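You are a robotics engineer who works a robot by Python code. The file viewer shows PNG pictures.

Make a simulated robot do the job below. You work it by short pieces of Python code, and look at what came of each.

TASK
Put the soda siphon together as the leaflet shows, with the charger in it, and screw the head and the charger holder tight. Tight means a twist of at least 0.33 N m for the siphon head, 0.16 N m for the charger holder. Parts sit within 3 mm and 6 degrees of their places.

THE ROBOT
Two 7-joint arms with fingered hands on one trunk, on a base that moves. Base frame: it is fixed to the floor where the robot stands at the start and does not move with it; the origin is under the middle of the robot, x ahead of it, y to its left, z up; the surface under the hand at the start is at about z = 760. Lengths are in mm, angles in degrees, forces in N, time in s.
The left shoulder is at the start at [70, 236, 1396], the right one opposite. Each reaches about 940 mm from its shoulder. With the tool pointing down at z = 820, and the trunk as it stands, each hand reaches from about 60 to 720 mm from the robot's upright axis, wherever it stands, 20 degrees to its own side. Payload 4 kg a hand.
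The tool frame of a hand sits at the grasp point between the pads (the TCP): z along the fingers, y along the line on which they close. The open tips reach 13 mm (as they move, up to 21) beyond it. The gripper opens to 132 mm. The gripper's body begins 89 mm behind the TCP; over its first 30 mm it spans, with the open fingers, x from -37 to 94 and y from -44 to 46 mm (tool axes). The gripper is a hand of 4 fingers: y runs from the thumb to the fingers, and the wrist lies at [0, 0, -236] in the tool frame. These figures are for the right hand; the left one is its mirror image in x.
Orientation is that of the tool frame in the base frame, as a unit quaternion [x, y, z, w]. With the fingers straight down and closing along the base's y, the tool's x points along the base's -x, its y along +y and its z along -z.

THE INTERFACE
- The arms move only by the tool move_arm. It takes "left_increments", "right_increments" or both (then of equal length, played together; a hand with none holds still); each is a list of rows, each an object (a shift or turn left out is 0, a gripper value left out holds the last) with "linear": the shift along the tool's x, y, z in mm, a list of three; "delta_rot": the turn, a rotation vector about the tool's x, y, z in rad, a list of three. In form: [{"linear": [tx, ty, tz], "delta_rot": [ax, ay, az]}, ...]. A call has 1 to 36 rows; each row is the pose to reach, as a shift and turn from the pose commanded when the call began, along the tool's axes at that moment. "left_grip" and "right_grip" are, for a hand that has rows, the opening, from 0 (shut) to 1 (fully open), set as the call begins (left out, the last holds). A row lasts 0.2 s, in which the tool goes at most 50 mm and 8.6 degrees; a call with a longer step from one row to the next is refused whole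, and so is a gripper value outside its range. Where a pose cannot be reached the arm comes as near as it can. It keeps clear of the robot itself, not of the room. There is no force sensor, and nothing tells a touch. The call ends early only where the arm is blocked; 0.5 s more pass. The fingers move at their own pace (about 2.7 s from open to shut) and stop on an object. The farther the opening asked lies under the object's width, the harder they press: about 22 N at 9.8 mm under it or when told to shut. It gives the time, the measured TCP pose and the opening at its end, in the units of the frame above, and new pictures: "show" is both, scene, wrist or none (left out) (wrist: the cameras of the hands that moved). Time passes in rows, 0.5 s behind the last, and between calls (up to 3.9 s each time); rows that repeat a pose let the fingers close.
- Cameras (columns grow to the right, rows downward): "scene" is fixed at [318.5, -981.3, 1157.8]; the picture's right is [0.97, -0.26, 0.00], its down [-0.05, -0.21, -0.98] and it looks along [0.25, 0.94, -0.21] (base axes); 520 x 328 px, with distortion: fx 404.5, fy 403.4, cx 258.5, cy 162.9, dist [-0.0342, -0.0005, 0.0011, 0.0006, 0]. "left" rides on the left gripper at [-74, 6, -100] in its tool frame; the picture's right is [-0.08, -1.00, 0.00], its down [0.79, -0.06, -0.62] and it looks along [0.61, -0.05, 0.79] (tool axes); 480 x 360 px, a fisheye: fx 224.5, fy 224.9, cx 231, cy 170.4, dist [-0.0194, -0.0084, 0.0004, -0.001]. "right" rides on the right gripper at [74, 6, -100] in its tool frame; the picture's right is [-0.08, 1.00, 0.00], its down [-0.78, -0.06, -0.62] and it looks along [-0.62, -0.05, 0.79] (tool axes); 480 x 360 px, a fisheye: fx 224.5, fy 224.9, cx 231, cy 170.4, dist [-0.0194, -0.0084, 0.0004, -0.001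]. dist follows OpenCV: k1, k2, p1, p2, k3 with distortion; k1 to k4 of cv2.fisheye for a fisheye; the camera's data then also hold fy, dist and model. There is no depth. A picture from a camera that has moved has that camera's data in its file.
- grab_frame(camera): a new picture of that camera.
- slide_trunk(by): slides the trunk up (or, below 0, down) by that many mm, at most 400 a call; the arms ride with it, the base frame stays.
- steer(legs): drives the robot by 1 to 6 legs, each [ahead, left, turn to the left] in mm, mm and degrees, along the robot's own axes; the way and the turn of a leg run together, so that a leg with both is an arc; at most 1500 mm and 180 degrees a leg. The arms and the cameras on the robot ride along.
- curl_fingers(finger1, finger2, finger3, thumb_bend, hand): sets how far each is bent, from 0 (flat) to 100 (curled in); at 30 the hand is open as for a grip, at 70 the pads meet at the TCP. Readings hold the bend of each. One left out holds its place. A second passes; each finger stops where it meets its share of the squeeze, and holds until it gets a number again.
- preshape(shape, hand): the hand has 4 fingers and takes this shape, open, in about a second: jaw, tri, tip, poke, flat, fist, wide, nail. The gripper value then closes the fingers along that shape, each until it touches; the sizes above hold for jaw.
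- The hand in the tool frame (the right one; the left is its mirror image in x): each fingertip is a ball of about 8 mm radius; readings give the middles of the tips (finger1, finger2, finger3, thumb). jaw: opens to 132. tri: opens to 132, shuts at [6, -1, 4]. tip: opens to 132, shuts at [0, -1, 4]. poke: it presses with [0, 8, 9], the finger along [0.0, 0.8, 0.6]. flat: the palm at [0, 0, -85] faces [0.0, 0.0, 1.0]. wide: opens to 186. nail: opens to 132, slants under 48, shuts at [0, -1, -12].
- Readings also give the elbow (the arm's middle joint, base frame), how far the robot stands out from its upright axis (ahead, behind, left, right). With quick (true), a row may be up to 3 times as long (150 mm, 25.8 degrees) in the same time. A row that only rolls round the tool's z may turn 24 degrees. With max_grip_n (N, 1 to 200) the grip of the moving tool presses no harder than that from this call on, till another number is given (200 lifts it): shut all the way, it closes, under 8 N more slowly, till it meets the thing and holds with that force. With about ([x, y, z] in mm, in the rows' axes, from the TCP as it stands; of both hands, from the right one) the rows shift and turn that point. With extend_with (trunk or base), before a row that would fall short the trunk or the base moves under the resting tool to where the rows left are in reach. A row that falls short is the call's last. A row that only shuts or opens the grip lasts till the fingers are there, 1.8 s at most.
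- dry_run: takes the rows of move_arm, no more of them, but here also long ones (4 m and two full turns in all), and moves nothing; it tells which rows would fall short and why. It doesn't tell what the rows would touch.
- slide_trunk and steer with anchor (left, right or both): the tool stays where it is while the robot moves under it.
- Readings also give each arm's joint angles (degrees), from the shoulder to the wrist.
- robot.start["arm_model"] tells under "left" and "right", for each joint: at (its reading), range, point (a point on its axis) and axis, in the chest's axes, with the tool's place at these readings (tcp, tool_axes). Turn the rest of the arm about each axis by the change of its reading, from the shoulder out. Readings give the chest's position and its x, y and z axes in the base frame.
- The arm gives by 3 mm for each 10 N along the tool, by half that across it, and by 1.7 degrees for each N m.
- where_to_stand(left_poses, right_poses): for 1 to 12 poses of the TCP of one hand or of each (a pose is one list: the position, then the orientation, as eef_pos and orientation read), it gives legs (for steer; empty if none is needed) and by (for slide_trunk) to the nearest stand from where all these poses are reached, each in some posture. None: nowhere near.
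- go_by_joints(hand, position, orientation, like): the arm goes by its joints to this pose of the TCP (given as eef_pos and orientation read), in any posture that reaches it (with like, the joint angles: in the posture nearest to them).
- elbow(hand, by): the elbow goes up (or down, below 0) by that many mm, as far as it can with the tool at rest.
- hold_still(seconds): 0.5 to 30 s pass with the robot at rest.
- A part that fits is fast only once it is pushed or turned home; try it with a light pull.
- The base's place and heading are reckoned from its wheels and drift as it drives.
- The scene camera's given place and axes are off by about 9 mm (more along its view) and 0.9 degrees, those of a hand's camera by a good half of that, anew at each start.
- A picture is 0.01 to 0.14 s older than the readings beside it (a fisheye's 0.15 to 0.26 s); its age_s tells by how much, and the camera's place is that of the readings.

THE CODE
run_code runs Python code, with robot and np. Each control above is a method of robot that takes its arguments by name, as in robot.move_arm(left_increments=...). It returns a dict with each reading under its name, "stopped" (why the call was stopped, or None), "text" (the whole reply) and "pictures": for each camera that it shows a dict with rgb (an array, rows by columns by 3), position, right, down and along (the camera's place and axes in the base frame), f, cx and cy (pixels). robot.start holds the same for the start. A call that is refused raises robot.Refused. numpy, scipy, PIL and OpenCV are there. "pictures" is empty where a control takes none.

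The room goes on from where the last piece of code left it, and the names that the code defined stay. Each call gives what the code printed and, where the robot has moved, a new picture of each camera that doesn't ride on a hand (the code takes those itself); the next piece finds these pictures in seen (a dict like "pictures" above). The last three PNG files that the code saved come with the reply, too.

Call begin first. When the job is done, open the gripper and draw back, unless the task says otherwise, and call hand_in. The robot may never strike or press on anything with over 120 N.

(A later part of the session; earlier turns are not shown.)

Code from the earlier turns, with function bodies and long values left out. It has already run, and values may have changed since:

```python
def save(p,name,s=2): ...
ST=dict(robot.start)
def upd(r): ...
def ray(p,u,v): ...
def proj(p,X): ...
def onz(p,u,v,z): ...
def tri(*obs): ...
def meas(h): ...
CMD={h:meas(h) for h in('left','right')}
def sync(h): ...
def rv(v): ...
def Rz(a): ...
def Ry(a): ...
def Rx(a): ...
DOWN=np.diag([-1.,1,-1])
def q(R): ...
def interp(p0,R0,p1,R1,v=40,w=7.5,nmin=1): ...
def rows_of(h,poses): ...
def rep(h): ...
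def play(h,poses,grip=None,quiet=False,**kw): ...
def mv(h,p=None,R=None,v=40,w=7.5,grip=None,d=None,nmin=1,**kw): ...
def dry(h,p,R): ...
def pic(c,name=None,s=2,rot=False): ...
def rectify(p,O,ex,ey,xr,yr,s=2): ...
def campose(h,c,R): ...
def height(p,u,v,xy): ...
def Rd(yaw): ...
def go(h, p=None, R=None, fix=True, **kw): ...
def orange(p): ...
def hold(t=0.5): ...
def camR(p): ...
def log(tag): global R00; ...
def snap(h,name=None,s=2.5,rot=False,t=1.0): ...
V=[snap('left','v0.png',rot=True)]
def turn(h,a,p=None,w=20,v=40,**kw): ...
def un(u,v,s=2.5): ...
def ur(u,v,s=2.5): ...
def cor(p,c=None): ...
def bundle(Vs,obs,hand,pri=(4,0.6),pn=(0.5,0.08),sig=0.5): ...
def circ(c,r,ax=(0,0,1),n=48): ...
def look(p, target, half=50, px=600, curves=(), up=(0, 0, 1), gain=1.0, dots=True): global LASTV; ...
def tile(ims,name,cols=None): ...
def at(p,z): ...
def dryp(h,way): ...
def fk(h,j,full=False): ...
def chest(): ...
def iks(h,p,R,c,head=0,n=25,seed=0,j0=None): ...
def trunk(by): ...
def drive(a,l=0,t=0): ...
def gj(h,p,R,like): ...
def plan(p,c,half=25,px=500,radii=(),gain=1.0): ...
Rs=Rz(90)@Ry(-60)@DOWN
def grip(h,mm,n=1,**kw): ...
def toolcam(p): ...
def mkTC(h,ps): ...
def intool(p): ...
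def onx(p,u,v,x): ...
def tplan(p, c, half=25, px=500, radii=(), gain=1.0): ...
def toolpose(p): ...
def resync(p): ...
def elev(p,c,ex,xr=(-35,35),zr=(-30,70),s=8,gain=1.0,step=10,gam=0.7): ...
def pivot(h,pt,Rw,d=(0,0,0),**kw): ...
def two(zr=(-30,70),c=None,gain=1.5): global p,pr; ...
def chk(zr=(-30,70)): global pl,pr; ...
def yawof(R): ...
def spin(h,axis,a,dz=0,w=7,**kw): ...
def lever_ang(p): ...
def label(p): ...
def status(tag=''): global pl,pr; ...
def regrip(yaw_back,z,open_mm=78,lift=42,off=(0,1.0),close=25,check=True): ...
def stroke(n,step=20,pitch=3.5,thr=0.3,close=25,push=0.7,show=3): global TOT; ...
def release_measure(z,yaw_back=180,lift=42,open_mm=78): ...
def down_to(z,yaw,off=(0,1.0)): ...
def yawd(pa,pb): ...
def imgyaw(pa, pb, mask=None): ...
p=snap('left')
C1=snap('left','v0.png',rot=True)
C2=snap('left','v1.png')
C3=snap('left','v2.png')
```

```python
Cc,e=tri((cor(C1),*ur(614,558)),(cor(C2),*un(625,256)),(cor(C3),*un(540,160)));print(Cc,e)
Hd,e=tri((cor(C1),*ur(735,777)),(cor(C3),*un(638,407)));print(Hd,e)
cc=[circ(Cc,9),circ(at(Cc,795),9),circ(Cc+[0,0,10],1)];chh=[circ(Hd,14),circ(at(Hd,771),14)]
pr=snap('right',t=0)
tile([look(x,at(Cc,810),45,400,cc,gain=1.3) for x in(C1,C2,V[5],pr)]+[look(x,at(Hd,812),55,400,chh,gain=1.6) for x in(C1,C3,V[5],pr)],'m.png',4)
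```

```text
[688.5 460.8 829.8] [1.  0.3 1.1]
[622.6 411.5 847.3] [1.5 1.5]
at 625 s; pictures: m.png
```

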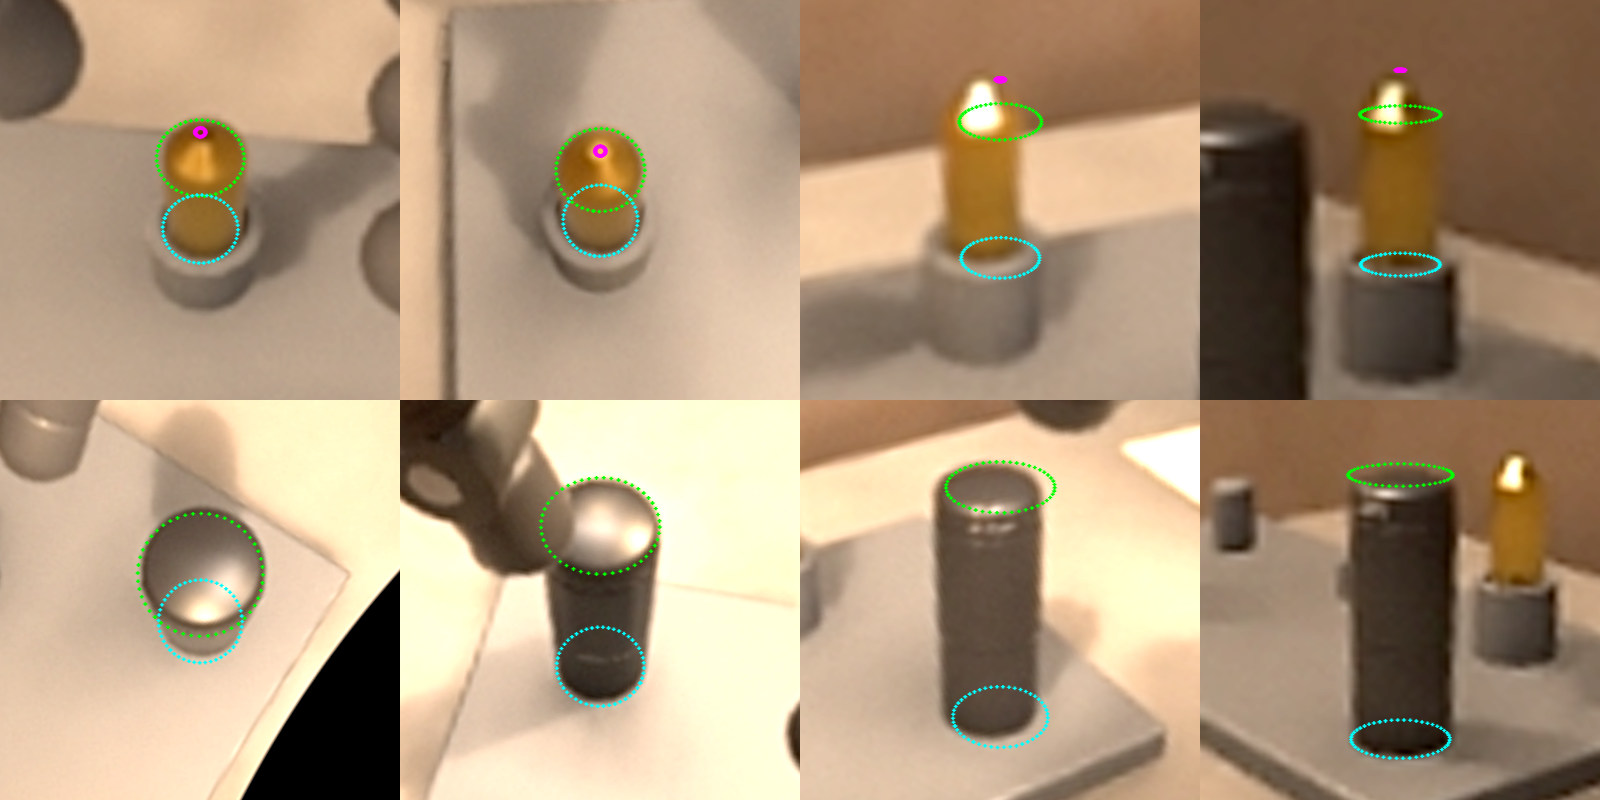

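```python
Rp=Rd(-300);tp=Cc-Rp[:,1]*0.5
turn('left',50,at(tp,880),grip=32/132)
mv('left',at(tp,822),Rp,v=10)
p=snap('left','v0.png');pr=snap('right',t=0);tz=toolpose(p)[0];print(tz,ST['left_fingertips'])
tile([tplan(p,[0,0.5,tz[2]-829.8],half=25,radii=(9,)),tplan(p,[0,0.5,tz[2]-795],half=25,radii=(9,13)),look(pr,at(Cc,815),50,500,gain=1.3)],'m.png')
```

```text
left pos [690.  461.2 879.2] err [ 1.1  0.7 -0.8] roterr [ 0.1 -0.1 -0.2] w 32.1 j [  97.4   24.  -119.8   50.4  -72.7   21.7  -91.7]
left pos [687.4 462.2 820.5] err [-1.5  1.7 -1.5] roterr [ 0.1 -0.1 -0.2] w 32.1 j [  91.2   22.5 -120.5   46.6  -67.7   20.7  -91.8]
[689.1 462.6 821.7] [[-22.8, 24.1, 6.3], [0.3, 24.2, 4.5], [23.1, 23.6, 4.7], [-0.1, -25.0, 3.9]]
at 630 s; pictures: scene, v0.png, m.png
```

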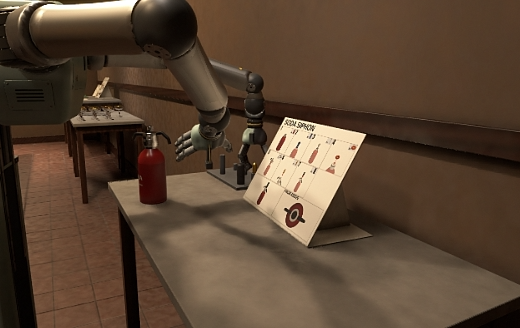

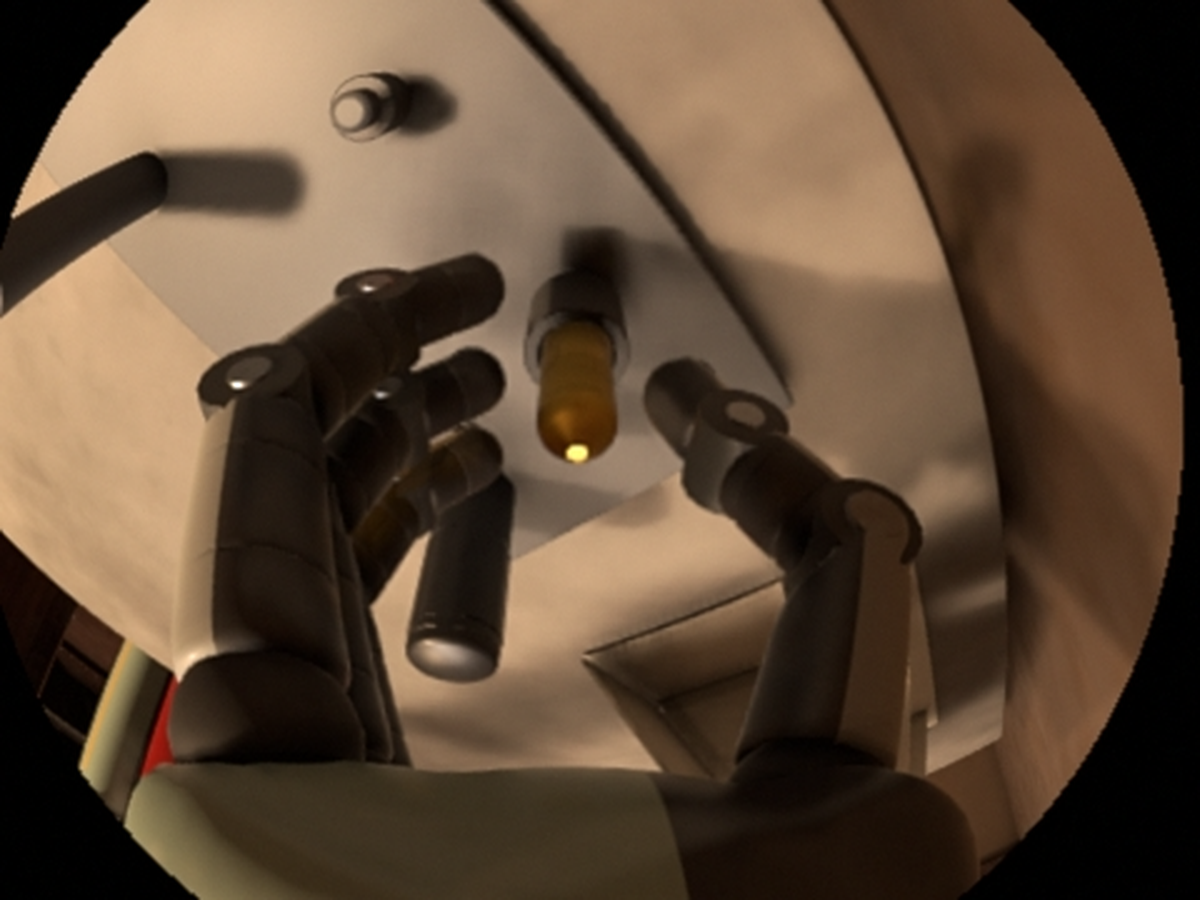

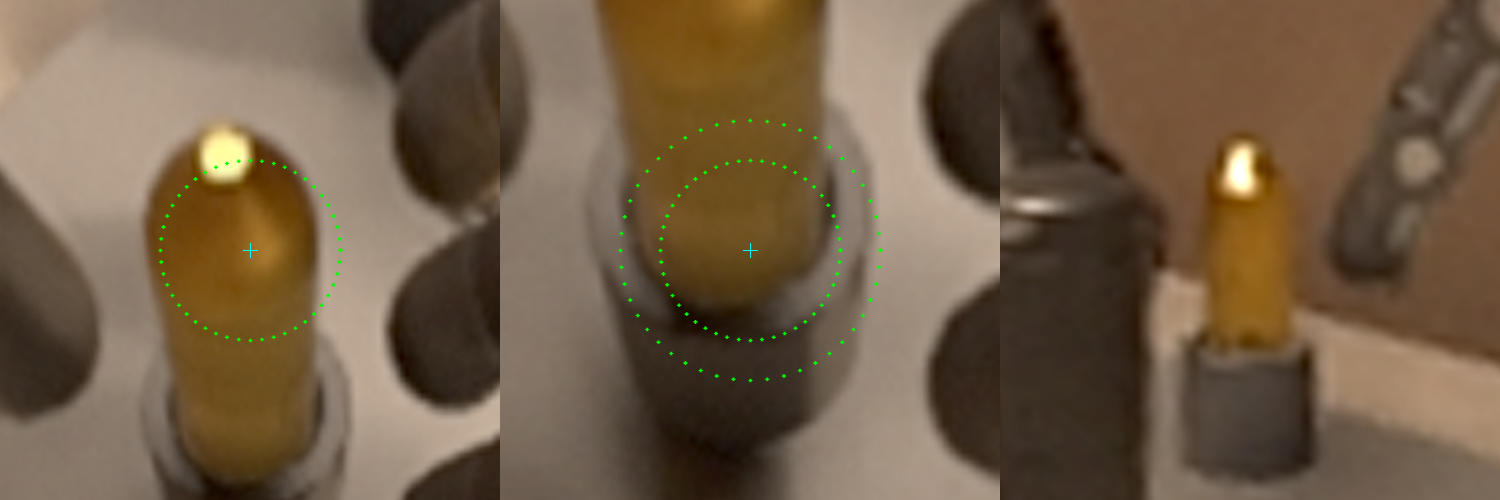

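```python
mv('left',d=2.1*Rp[:,0]-1.6*Rp[:,1],v=2)
pa=snap('left',t=0.7)
grip('left',8,8,max_grip_n=10)
pb=snap('left',t=0.5)
mv('left',d=[0,0,45],v=5)
p=snap('left','v0.png');pr=snap('right',t=0);print(ST['left_fingertips'])
tile([tplan(x,[0,0.5,-8],half=25,px=400,radii=(9,)) for x in(pa,pb,p)]+[look(pr,at(Cc,835),60,400,gain=1.3)],'m.png')
```

```text
left pos [688.  459.3 823. ] err [-1.3  1.4  1. ] roterr [ 0.1 -0.1 -0.2] w 32.1 j [  91.3   22.2 -120.4   46.5  -67.9   20.7  -91.6]
width 13.3 tips [[-22.6, 8.4, 2.5], [0.1, 16.0, 6.5], [23.7, 10.2, 3.0], [-0.1, -12.5, 2.5]] [71.0, 64.0, 70.0, 66.0]
left pos [689.7 457.9 868.8] err [ 0.4 -0.   1.8] roterr [ 0.1 -0.2 -0.2] w 13.6 j [  96.    23.5 -119.5   49.6  -71.8   21.1  -91.6]
[[-22.6, 8.4, 2.5], [0.8, 16.5, 5.1], [23.7, 10.2, 3.0], [-0.6, -14.0, 3.0]]
at 637 s; pictures: scene, v0.png, m.png
```

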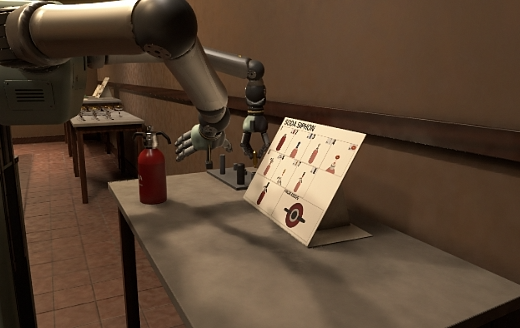

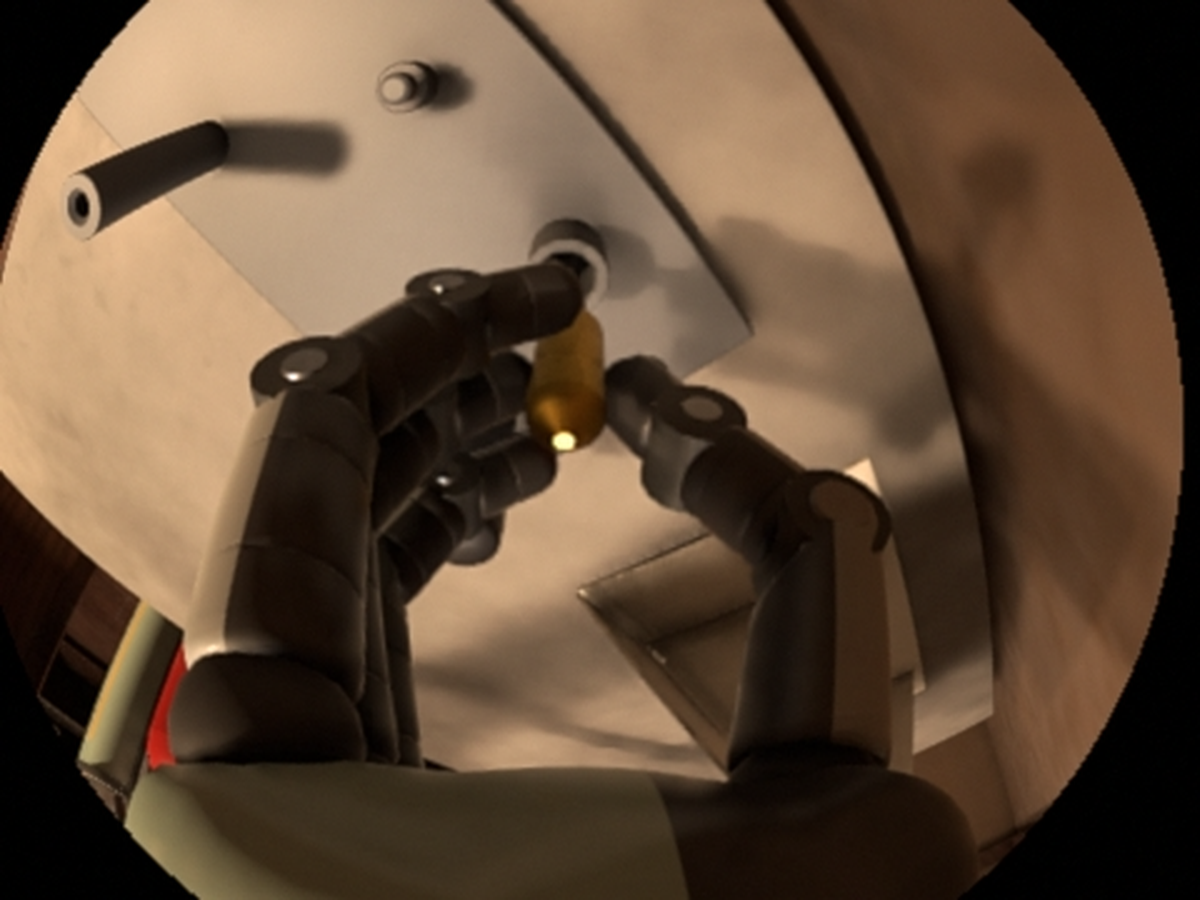

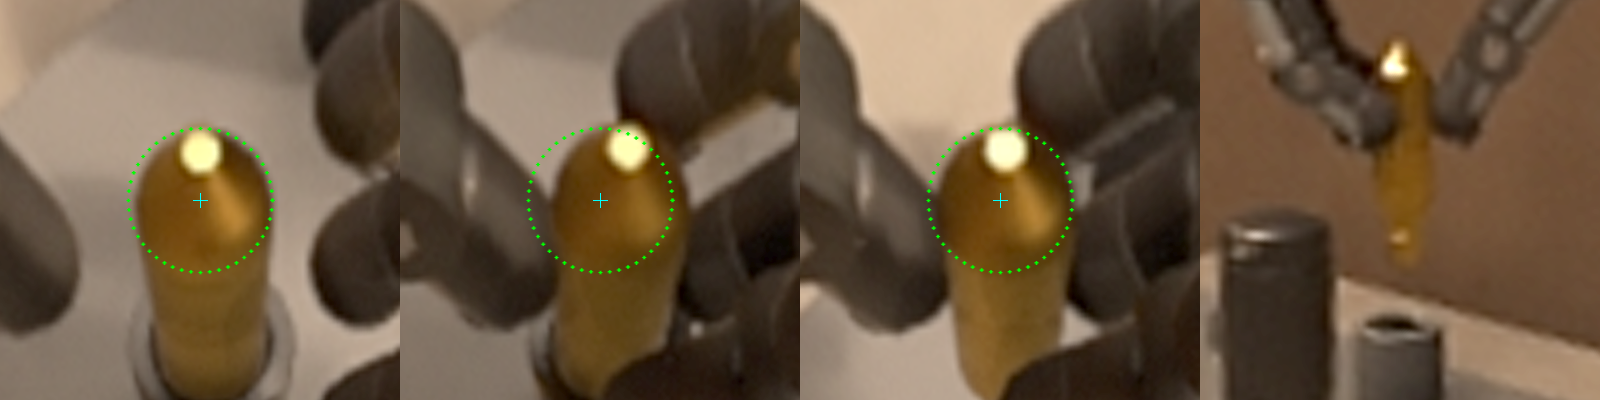

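```python
mv('left',d=[0,0,80],v=15);mv('left',[600,470,1020],Rd(-260),v=25,w=6)
trunk(100)
mv('left',[560,480,1130],Rd(-220),v=25,w=6)
drive(-160)
K=np.array([312,312,1001.])
mv('left',[K[0],K[1],1110],Rd(-180),v=25,w=6)
p=snap('left');resync(p)
mv('left',[K[0],K[1],1075],Rd(-180),v=10)
two(zr=(-30,90),c=K,gain=1.3);save(p,'v0.png',2);save(pr,'v1.png',2)
```

```text
left pos [691.3 458.5 948.2] err [2.  0.6 1.2] roterr [ 0.2 -0.3 -0.2] w 12.7 j [ 103.9   23.6 -120.6   51.5  -77.8   25.   -92.5]
left pos [ 599.7  470.1 1020.7] err [-0.3  0.1  0.7] roterr [ 0.3 -0.1 -0. ] w 12.2 j [ 122.8   37.9 -126.5   85.4  -77.2   25.9  -37.6]
None [10.7, 159.2, 1326.4]
left pos [ 599.8  470.  1118.8] err [-0.2  0.  -1.2] roterr [ 0.4 -0.  -0. ] w 12.3 j [ 123.3   37.8 -127.1   85.7  -76.9   26.3  -37.4]
right pos [ 462.5  188.8 1042.8] err [-3.5  0.3 -0.8] roterr [-0.2  0.1 -0.1] w 131.9 j [  95.1   45.6 -121.2  117.1   -7.7   13.8  -19.3]
left pos [ 559.7  480.6 1127.2] err [-0.3  0.6 -2.8] roterr [ 0.4 -0.2 -0.3] w 12.3 j [ 128.1   43.4 -128.4   95.8  -77.3   25.     6. ]
None [-157.8, 158.7, 0.4] [-150.4  159.5 1328.4] dyaw 0.37
left pos [ 395.8  482.3 1127.3] err [-2.  -0.8 -2.7] roterr [ 0.3 -0.2  0.1] w 12.3 j [ 128.1   43.6 -128.2   96.   -77.3   24.8    6.6]
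right pos [ 300.9  192.3 1043.8] err [-4.8  1.3  0.2] roterr [-0.   0.  -0.1] w 131.9 j [  95.    45.6 -121.3  117.1   -7.7   13.8  -19.5]
left pos [ 311.8  309.8 1106.2] err [-0.2 -2.2 -3.8] roterr [ 0.1 -0.2  0.2] w 12.3 j [ 122.6   33.3 -114.4  117.3  -72.7   21.    81.6]
resync left [-0.1 -1.3 -4.4] [ 0.1 -0.3  0.2]
left pos [ 311.1  312.9 1075.1] err [-0.9  0.9  0.1] roterr [ 0.  -0.2  0.1] w 12.3 j [ 120.1   33.1 -116.9  117.8  -69.9   17.2   81.9]
at 654 s; pictures: scene, m.png, v0.png, v1.png
```

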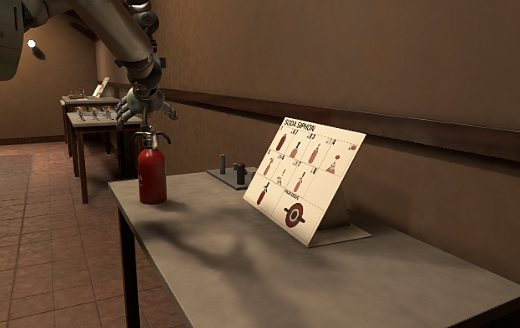

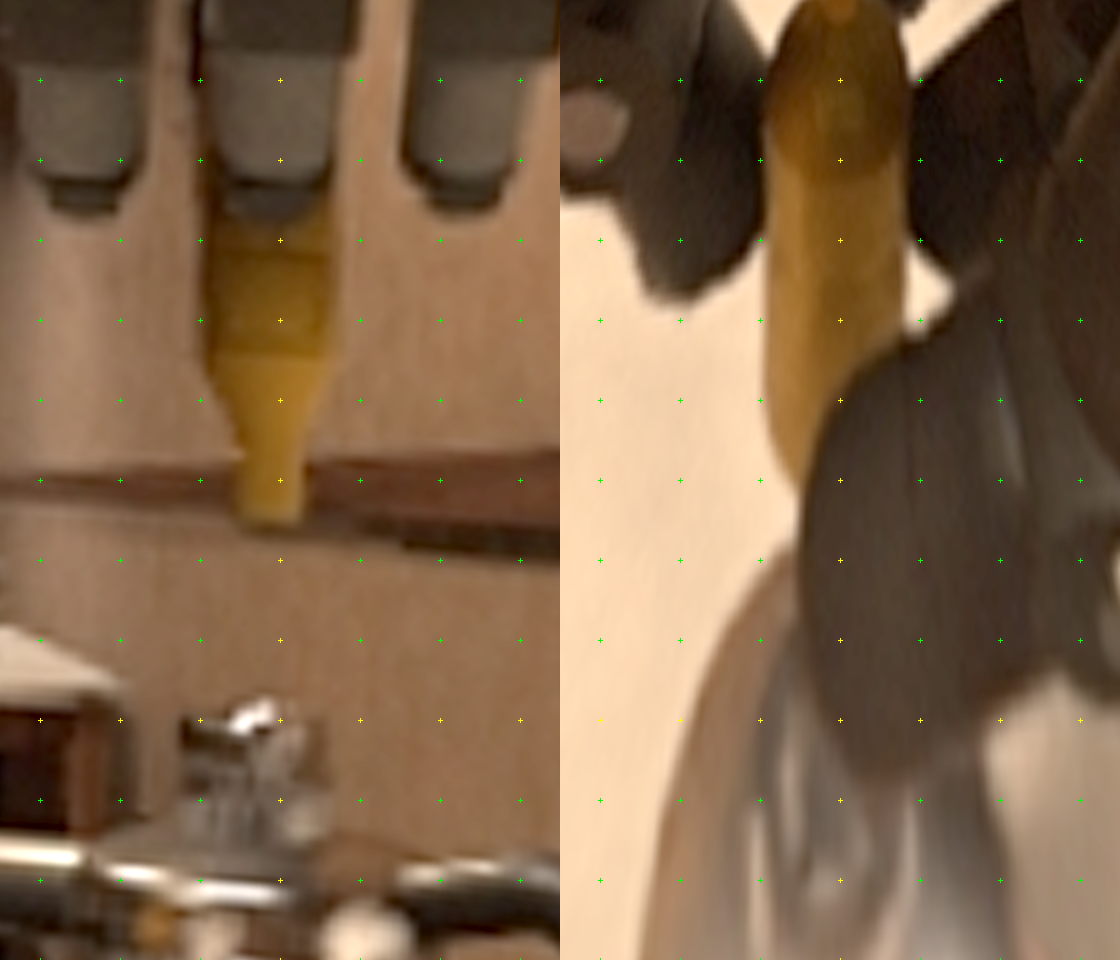

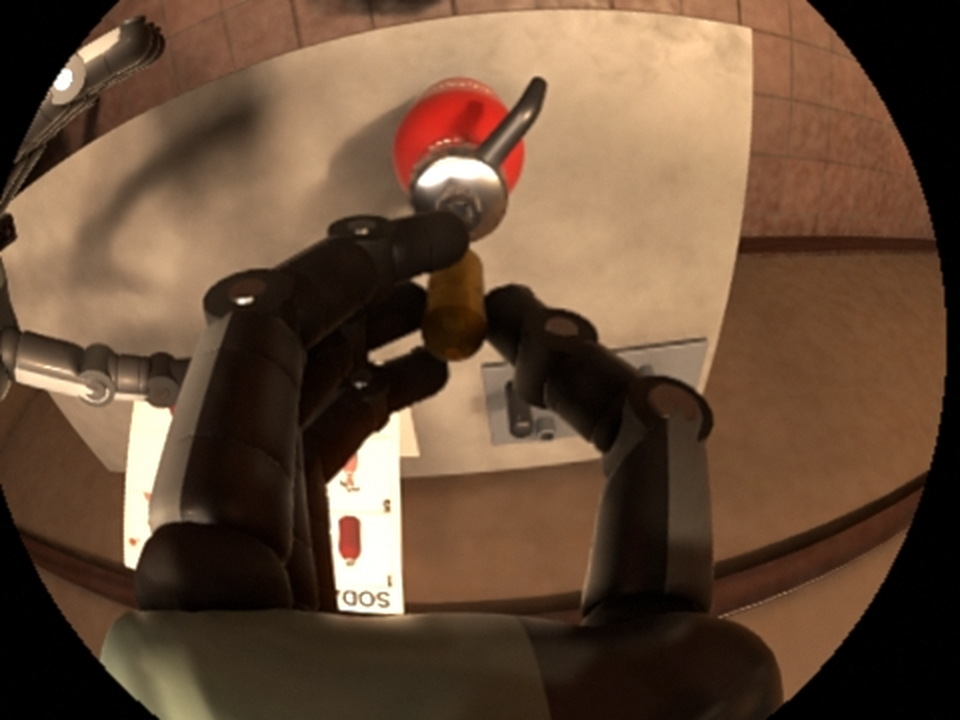

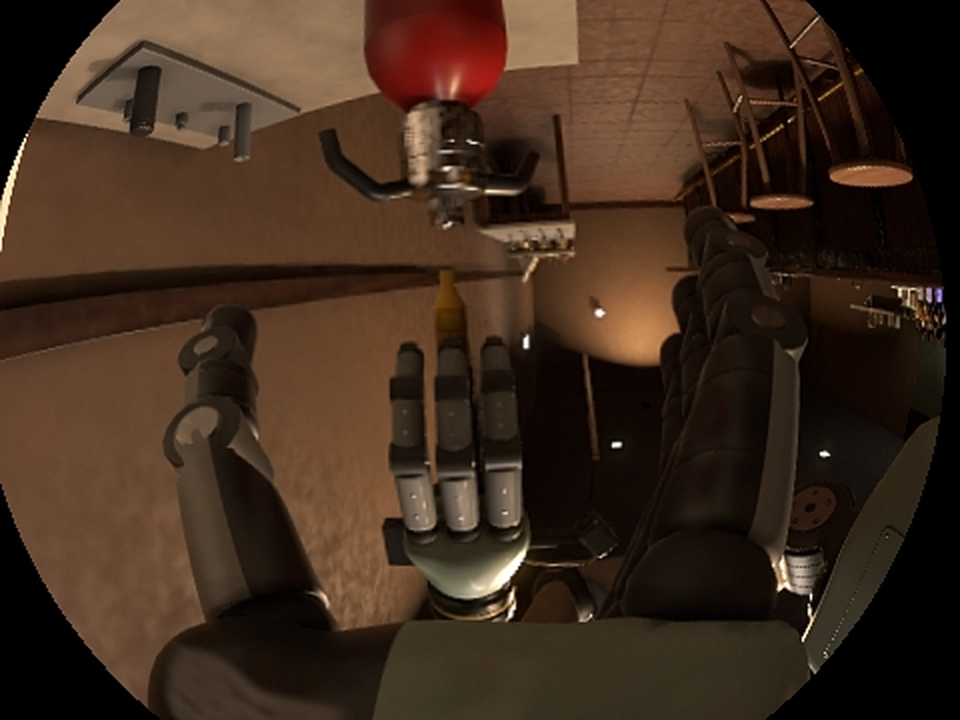

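```python
tile([plan(p,K,half=30,px=500,radii=(5.5,9.5),gain=1.2),plan(p,at(K,982),half=30,px=500,radii=(23,),gain=1.2),plan(p,at(K,890),half=60,px=500,radii=(42.5,),gain=1.2)],'m.png');print(toolpose(p)[0])
```

```text
[ 310.9  313.  1075.9]
at 654 s; pictures: m.png
```

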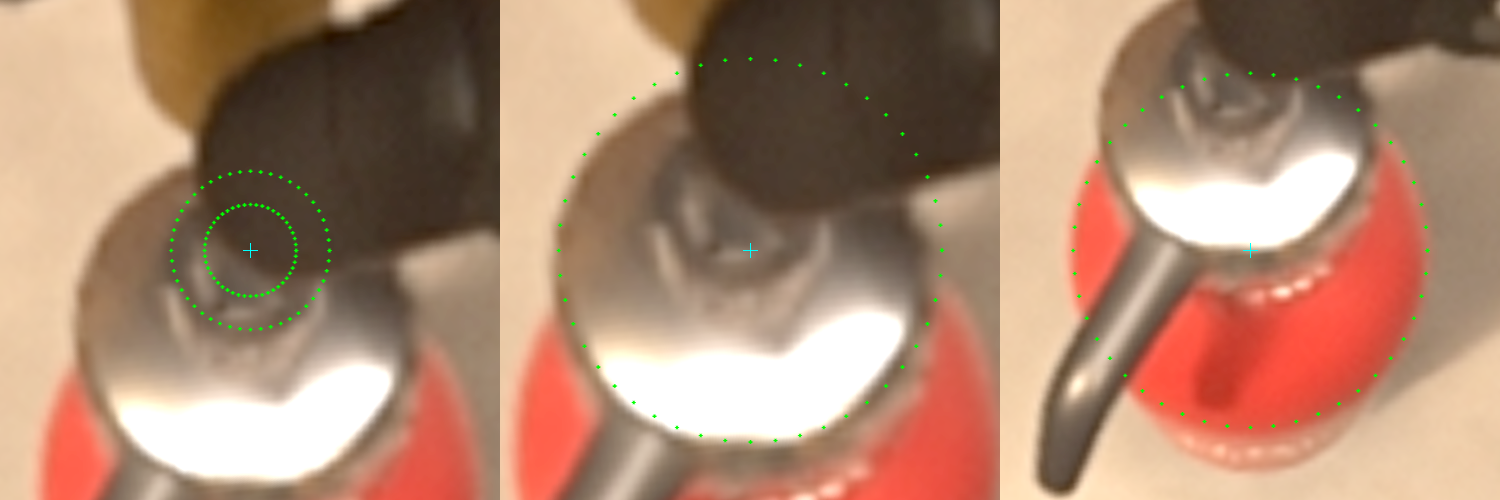

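```python
mv('left',d=[-2,0.2,-20],v=5)
two(zr=(-40,70),c=K,gain=1.3)
```

```text
left pos [ 309.   314.6 1056.2] err [-1.   2.4  1.2] roterr [ 0.1 -0.2  0.1] w 12.3 j [ 117.9   33.2 -117.7  118.2  -68.9   14.5   82.2]
at 657 s; pictures: scene, m.png
```

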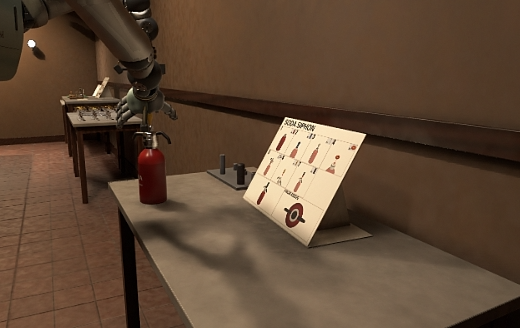

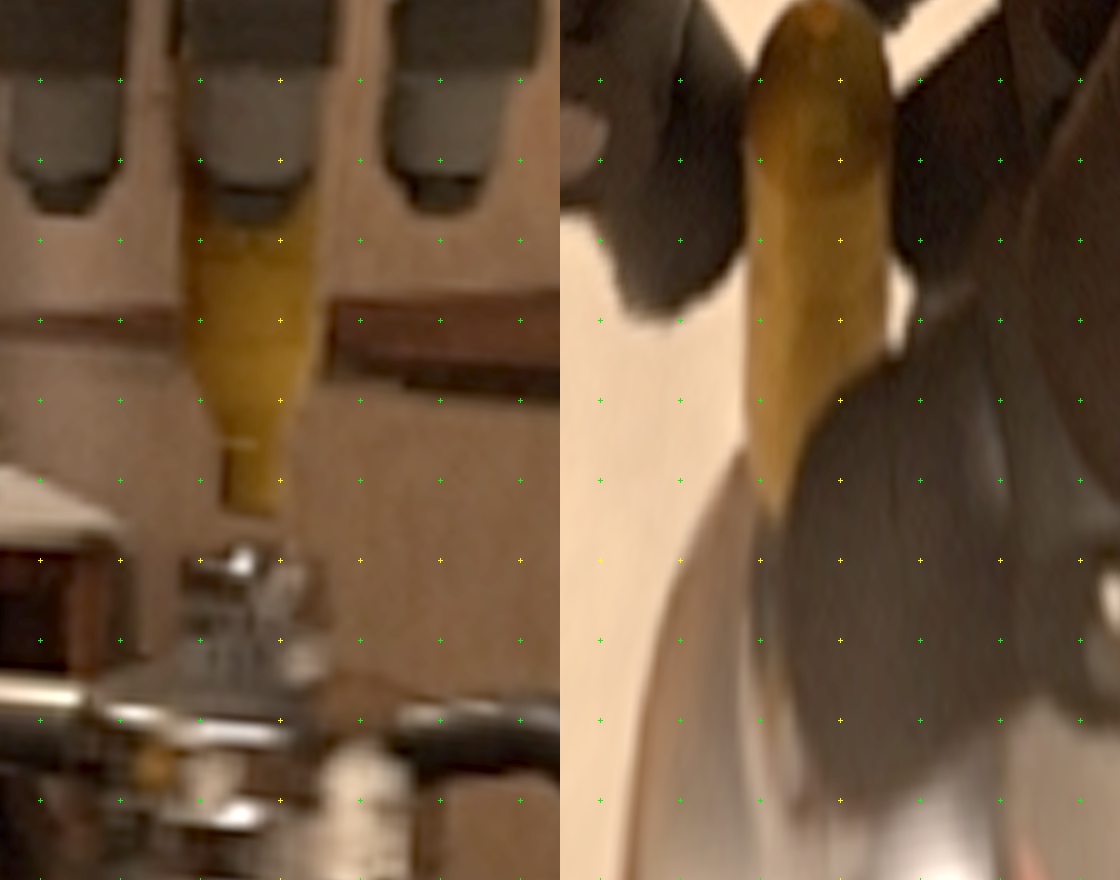

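```python
mv('left',d=[0.2,-0.8,0],v=1,quiet=True);hold(0.5)
ims=[]
for dz in(-9,-4,-3):
    mv('left',d=[0,0,dz],v=1.5,quiet=True)
    p=snap('left',t=0.7);pr=snap('right',t=0);print(CMD['left'][0],toolpose(p)[0],ST['left_width'])
    ims.append(elev(pr,K,[1,0,0],xr=(-25,20),zr=(-30,70),gain=1.5))
ims.append(elev(p,K,[0,-1,0],xr=(-25,20),zr=(-30,70),gain=1.5))
tile(ims,'m.png')
```

```text
[ 310.2  311.4 1046. ] [ 309.8  311.7 1047. ] 12.3
[ 310.2  311.4 1042. ] [ 309.2  312.7 1044. ] 12.3
[ 310.2  311.4 1039. ] [ 310.   313.4 1041.1] 12.3
at 663 s; pictures: scene, m.png
```

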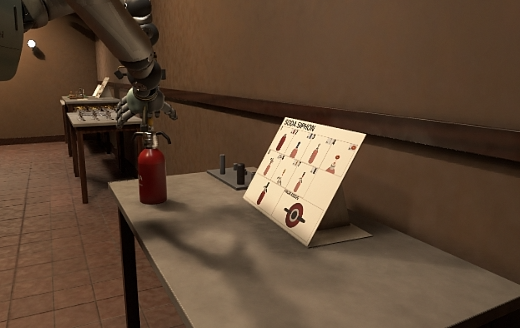

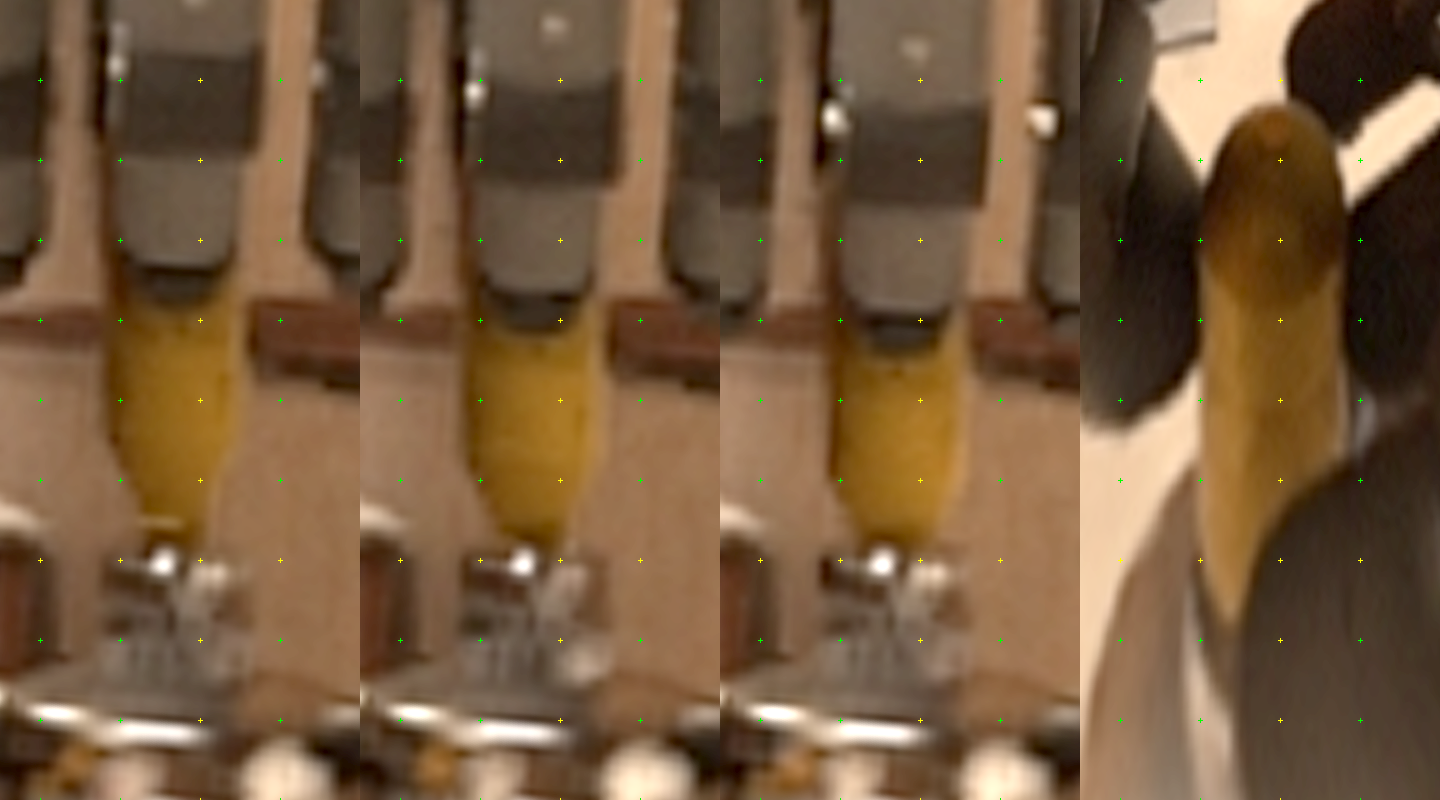

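```python
ims=[ims[2]]
for dz in(-2,-2):
    mv('left',d=[0,-0.2,dz],v=1,quiet=True)
    p=snap('left',t=0.7);pr=snap('right',t=0);print(CMD['left'][0],toolpose(p)[0],ST['left_width'])
    ims.append(elev(pr,K,[1,0,0],xr=(-25,20),zr=(-30,70),gain=1.5))
ims.append(elev(p,K,[0,-1,0],xr=(-25,20),zr=(-30,70),gain=1.5))
tile(ims,'m.png')
```

```text
[ 310.2  311.2 1037. ] [ 311.   313.5 1040.4] 12.7
[ 310.2  311.  1035. ] [ 309.9  313.2 1037.5] 9.1
at 666 s; pictures: scene, m.png
```

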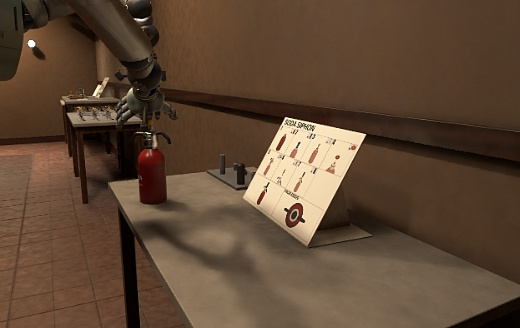

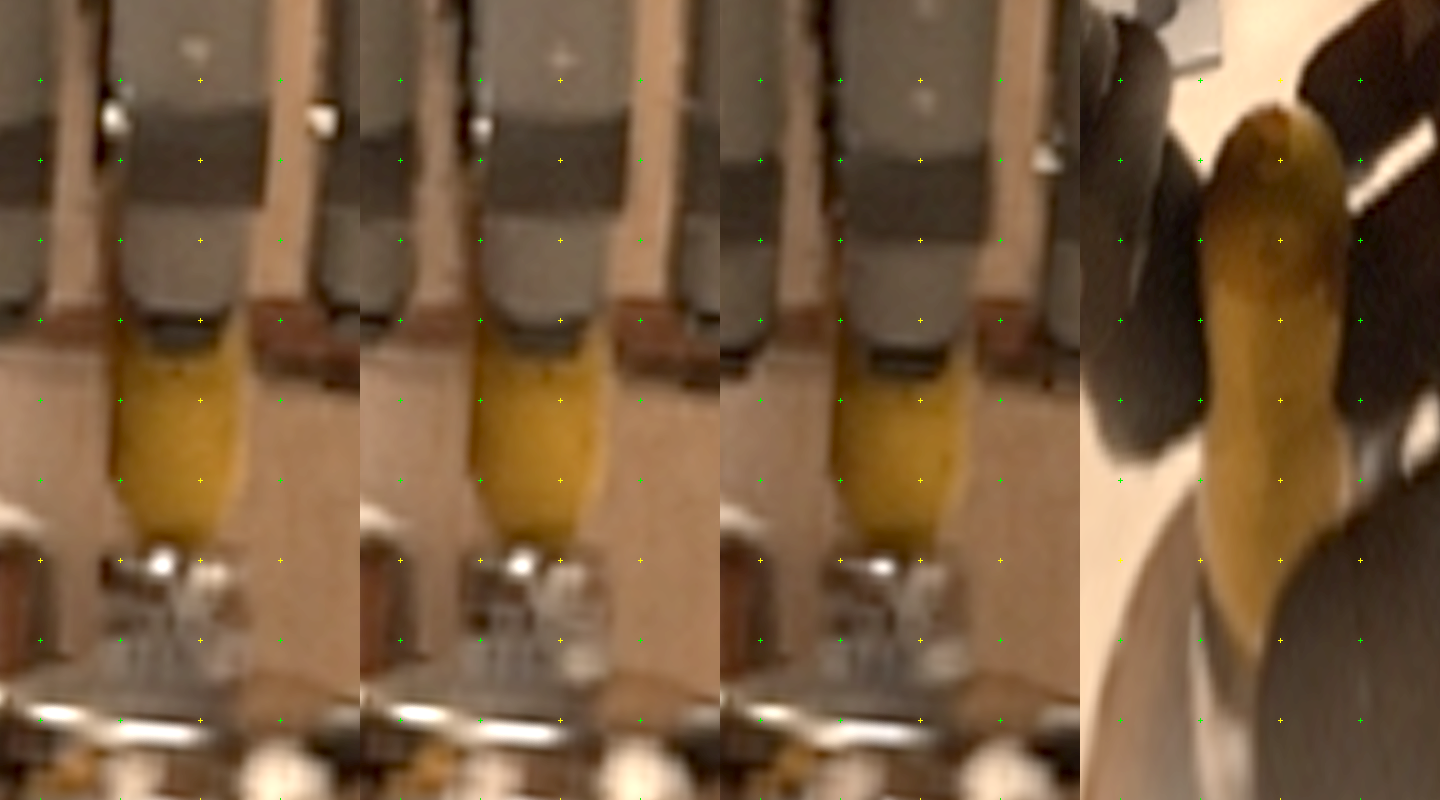

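```python
mv('left',d=[0,0,1.5],v=1,quiet=True)
grip('left',20,3);grip('left',45,4)
mv('left',d=[0,0,55],v=10)
two(zr=(-30,70),c=K,gain=1.3);save(p,'v0.png',2)
```

```text
width 20.3 tips [[-23.2, 18.3, 5.3], [0.1, 17.8, 4.9], [22.6, 18.6, 5.1], [-0.2, -19.8, 2.9]] [64.0, 64.0, 64.0, 63.0]
width 45.0 tips [[-22.8, 30.4, 5.2], [1.1, 29.9, 6.0], [22.9, 31.0, 5.6], [-0.5, -32.4, 3.3]] [56.0, 57.0, 56.0, 56.0]
left pos [ 309.6  310.8 1095.2] err [-0.6 -0.2  3.7] roterr [ 0.  -0.2  0.1] w 45.0 j [ 122.    33.5 -115.5  118.1  -71.5   19.6   82. ]
at 673 s; pictures: scene, m.png, v0.png
```

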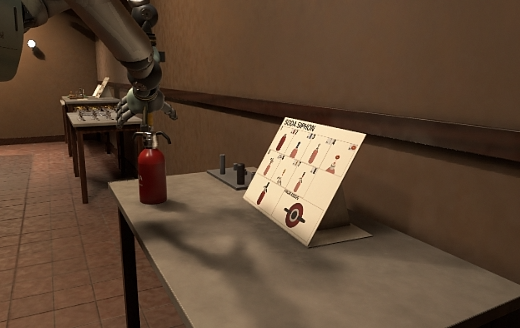

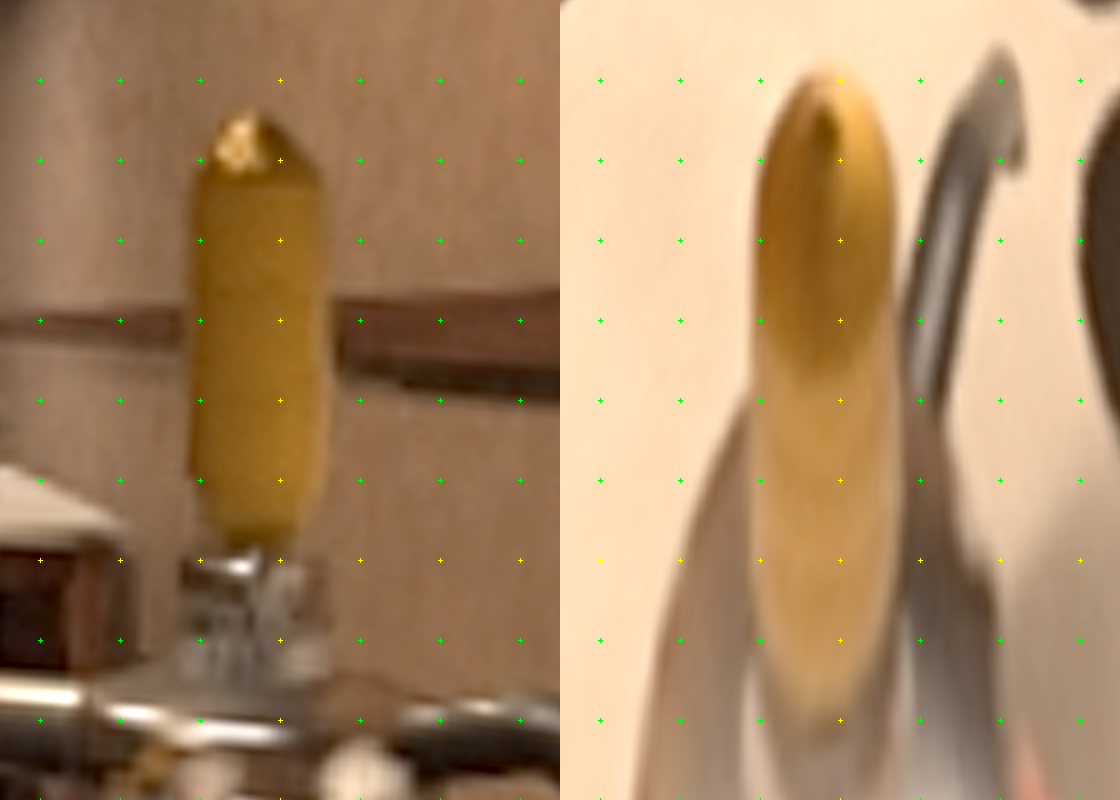

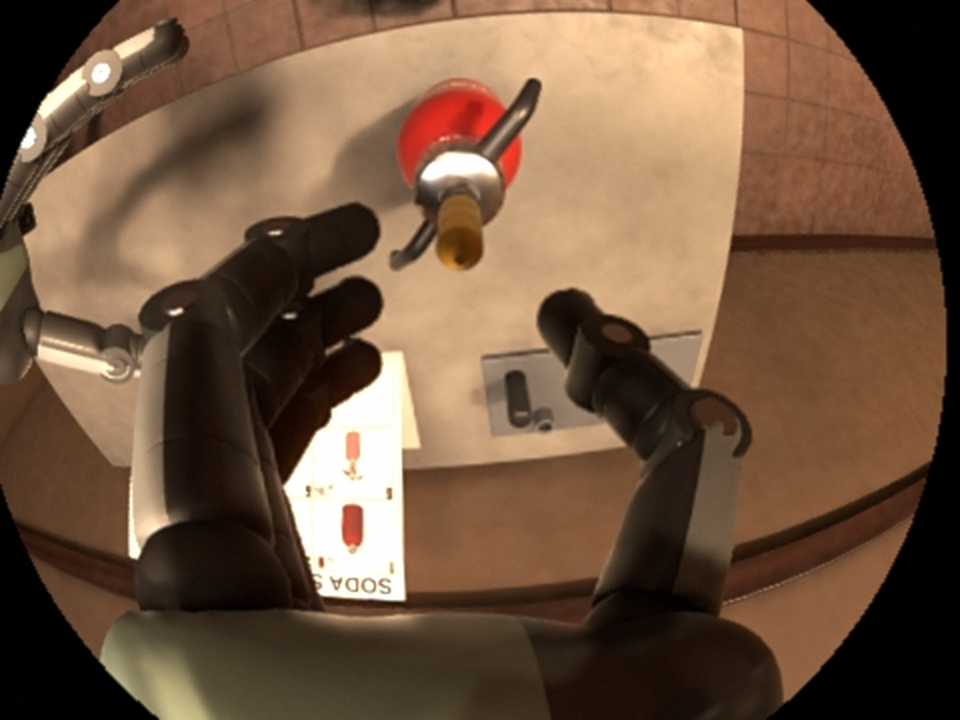

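```python
mv('left',[340,420,1130],Rd(-230),v=25)
r=upd(robot.preshape(shape='tri',hand='left'));print(ST['left_fingertips'],ST['left_width'])
grip('left',30,8);snap('left','v0.png',2)
r=upd(robot.preshape(shape='jaw',hand='left'))
grip('left',46,8)
drive(160);trunk(-100)
Rp=Rd(-290);tp=Hd-Rp[:,1]*0.5
mv('left',at(tp,930),Rp,v=30)
p=snap('left');resync(p)
mv('left',at(tp,875),Rp,v=12)
p=snap('left','v1.png',2);tz=toolpose(p)[0];print(tz)
tile([tplan(p,[0,0.5,tz[2]-846],half=25,radii=(13.7,),gain=1.3),tplan(p,[0,0.5,tz[2]-772],half=25,radii=(13.7,),gain=1.3)],'m.png')
```

```text
left pos [ 338.4  422.  1131.8] err [-1.6  2.   1.8] roterr [-0.1  0.2 -0.2] w 45.0 j [ 132.1   43.7 -126.3  111.9  -74.3   25.    12. ]
[[-23.5, 72.8, 6.1], [-0.4, 72.8, 5.4], [23.7, 99.3, -9.3], [-0.1, -72.2, 4.8]] 131.8
width 30.7 tips [[-22.3, 24.0, 4.6], [0.7, 23.3, 5.2], [23.1, 100.0, -9.5], [0.0, -24.4, 4.0]] [61.0, 61.0, 2.0, 61.0]
width 46.3 tips [[-23.0, 30.6, 5.7], [0.2, 30.9, 4.8], [22.9, 30.9, 5.3], [0.4, -33.3, 4.2]] [56.0, 56.0, 56.0, 56.0]
None [0.8, 161.7, 0.3] [   9.7  161.2 1330. ] dyaw 0.27
left pos [ 499.3  424.4 1132.5] err [-0.3 -0.   2.6] roterr [ 0.   0.1 -0.2] w 46.3 j [ 132.1   43.6 -126.3  112.   -74.3   25.    12.2]
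right pos [ 462.1  194.7 1042.9] err [-4.3 -0.6 -0.6] roterr [-0.1 -0.  -0.2] w 131.9 j [  94.8   45.5 -121.4  116.9   -7.6   13.8  -19.6]
None [9.2, 160.3, 1229.9]
left pos [ 498.7  424.  1033.3] err [-0.9 -0.4  3.4] roterr [ 0.   0.1 -0.2] w 46.3 j [ 132.    43.6 -126.1  111.9  -74.5   25.    12.2]
right pos [461.4 194.9 943.8] err [-5.  -0.4  0.3] roterr [-0.1 -0.1 -0.3] w 131.9 j [  94.9   45.5 -121.3  116.9   -7.6   13.8  -19.5]
left pos [623.5 412.5 932.2] err [0.5 1.2 2.2] roterr [0.1 0.3 0. ] w 46.3 j [ 112.2   28.5 -127.9   80.5  -66.6   23.4  -60. ]
resync left [-0.6  2.1  1.6] [0.1 0.1 0.2]
left pos [623.3 409.1 874.3] err [ 0.3 -2.2 -0.7] roterr [-0.  -0.2 -0.2] w 46.3 j [ 104.2   29.  -124.8   78.4  -64.7   17.4  -61. ]
[623.2 410.1 875.4]
at 696 s; pictures: scene, v0.png, v1.png, m.png
```

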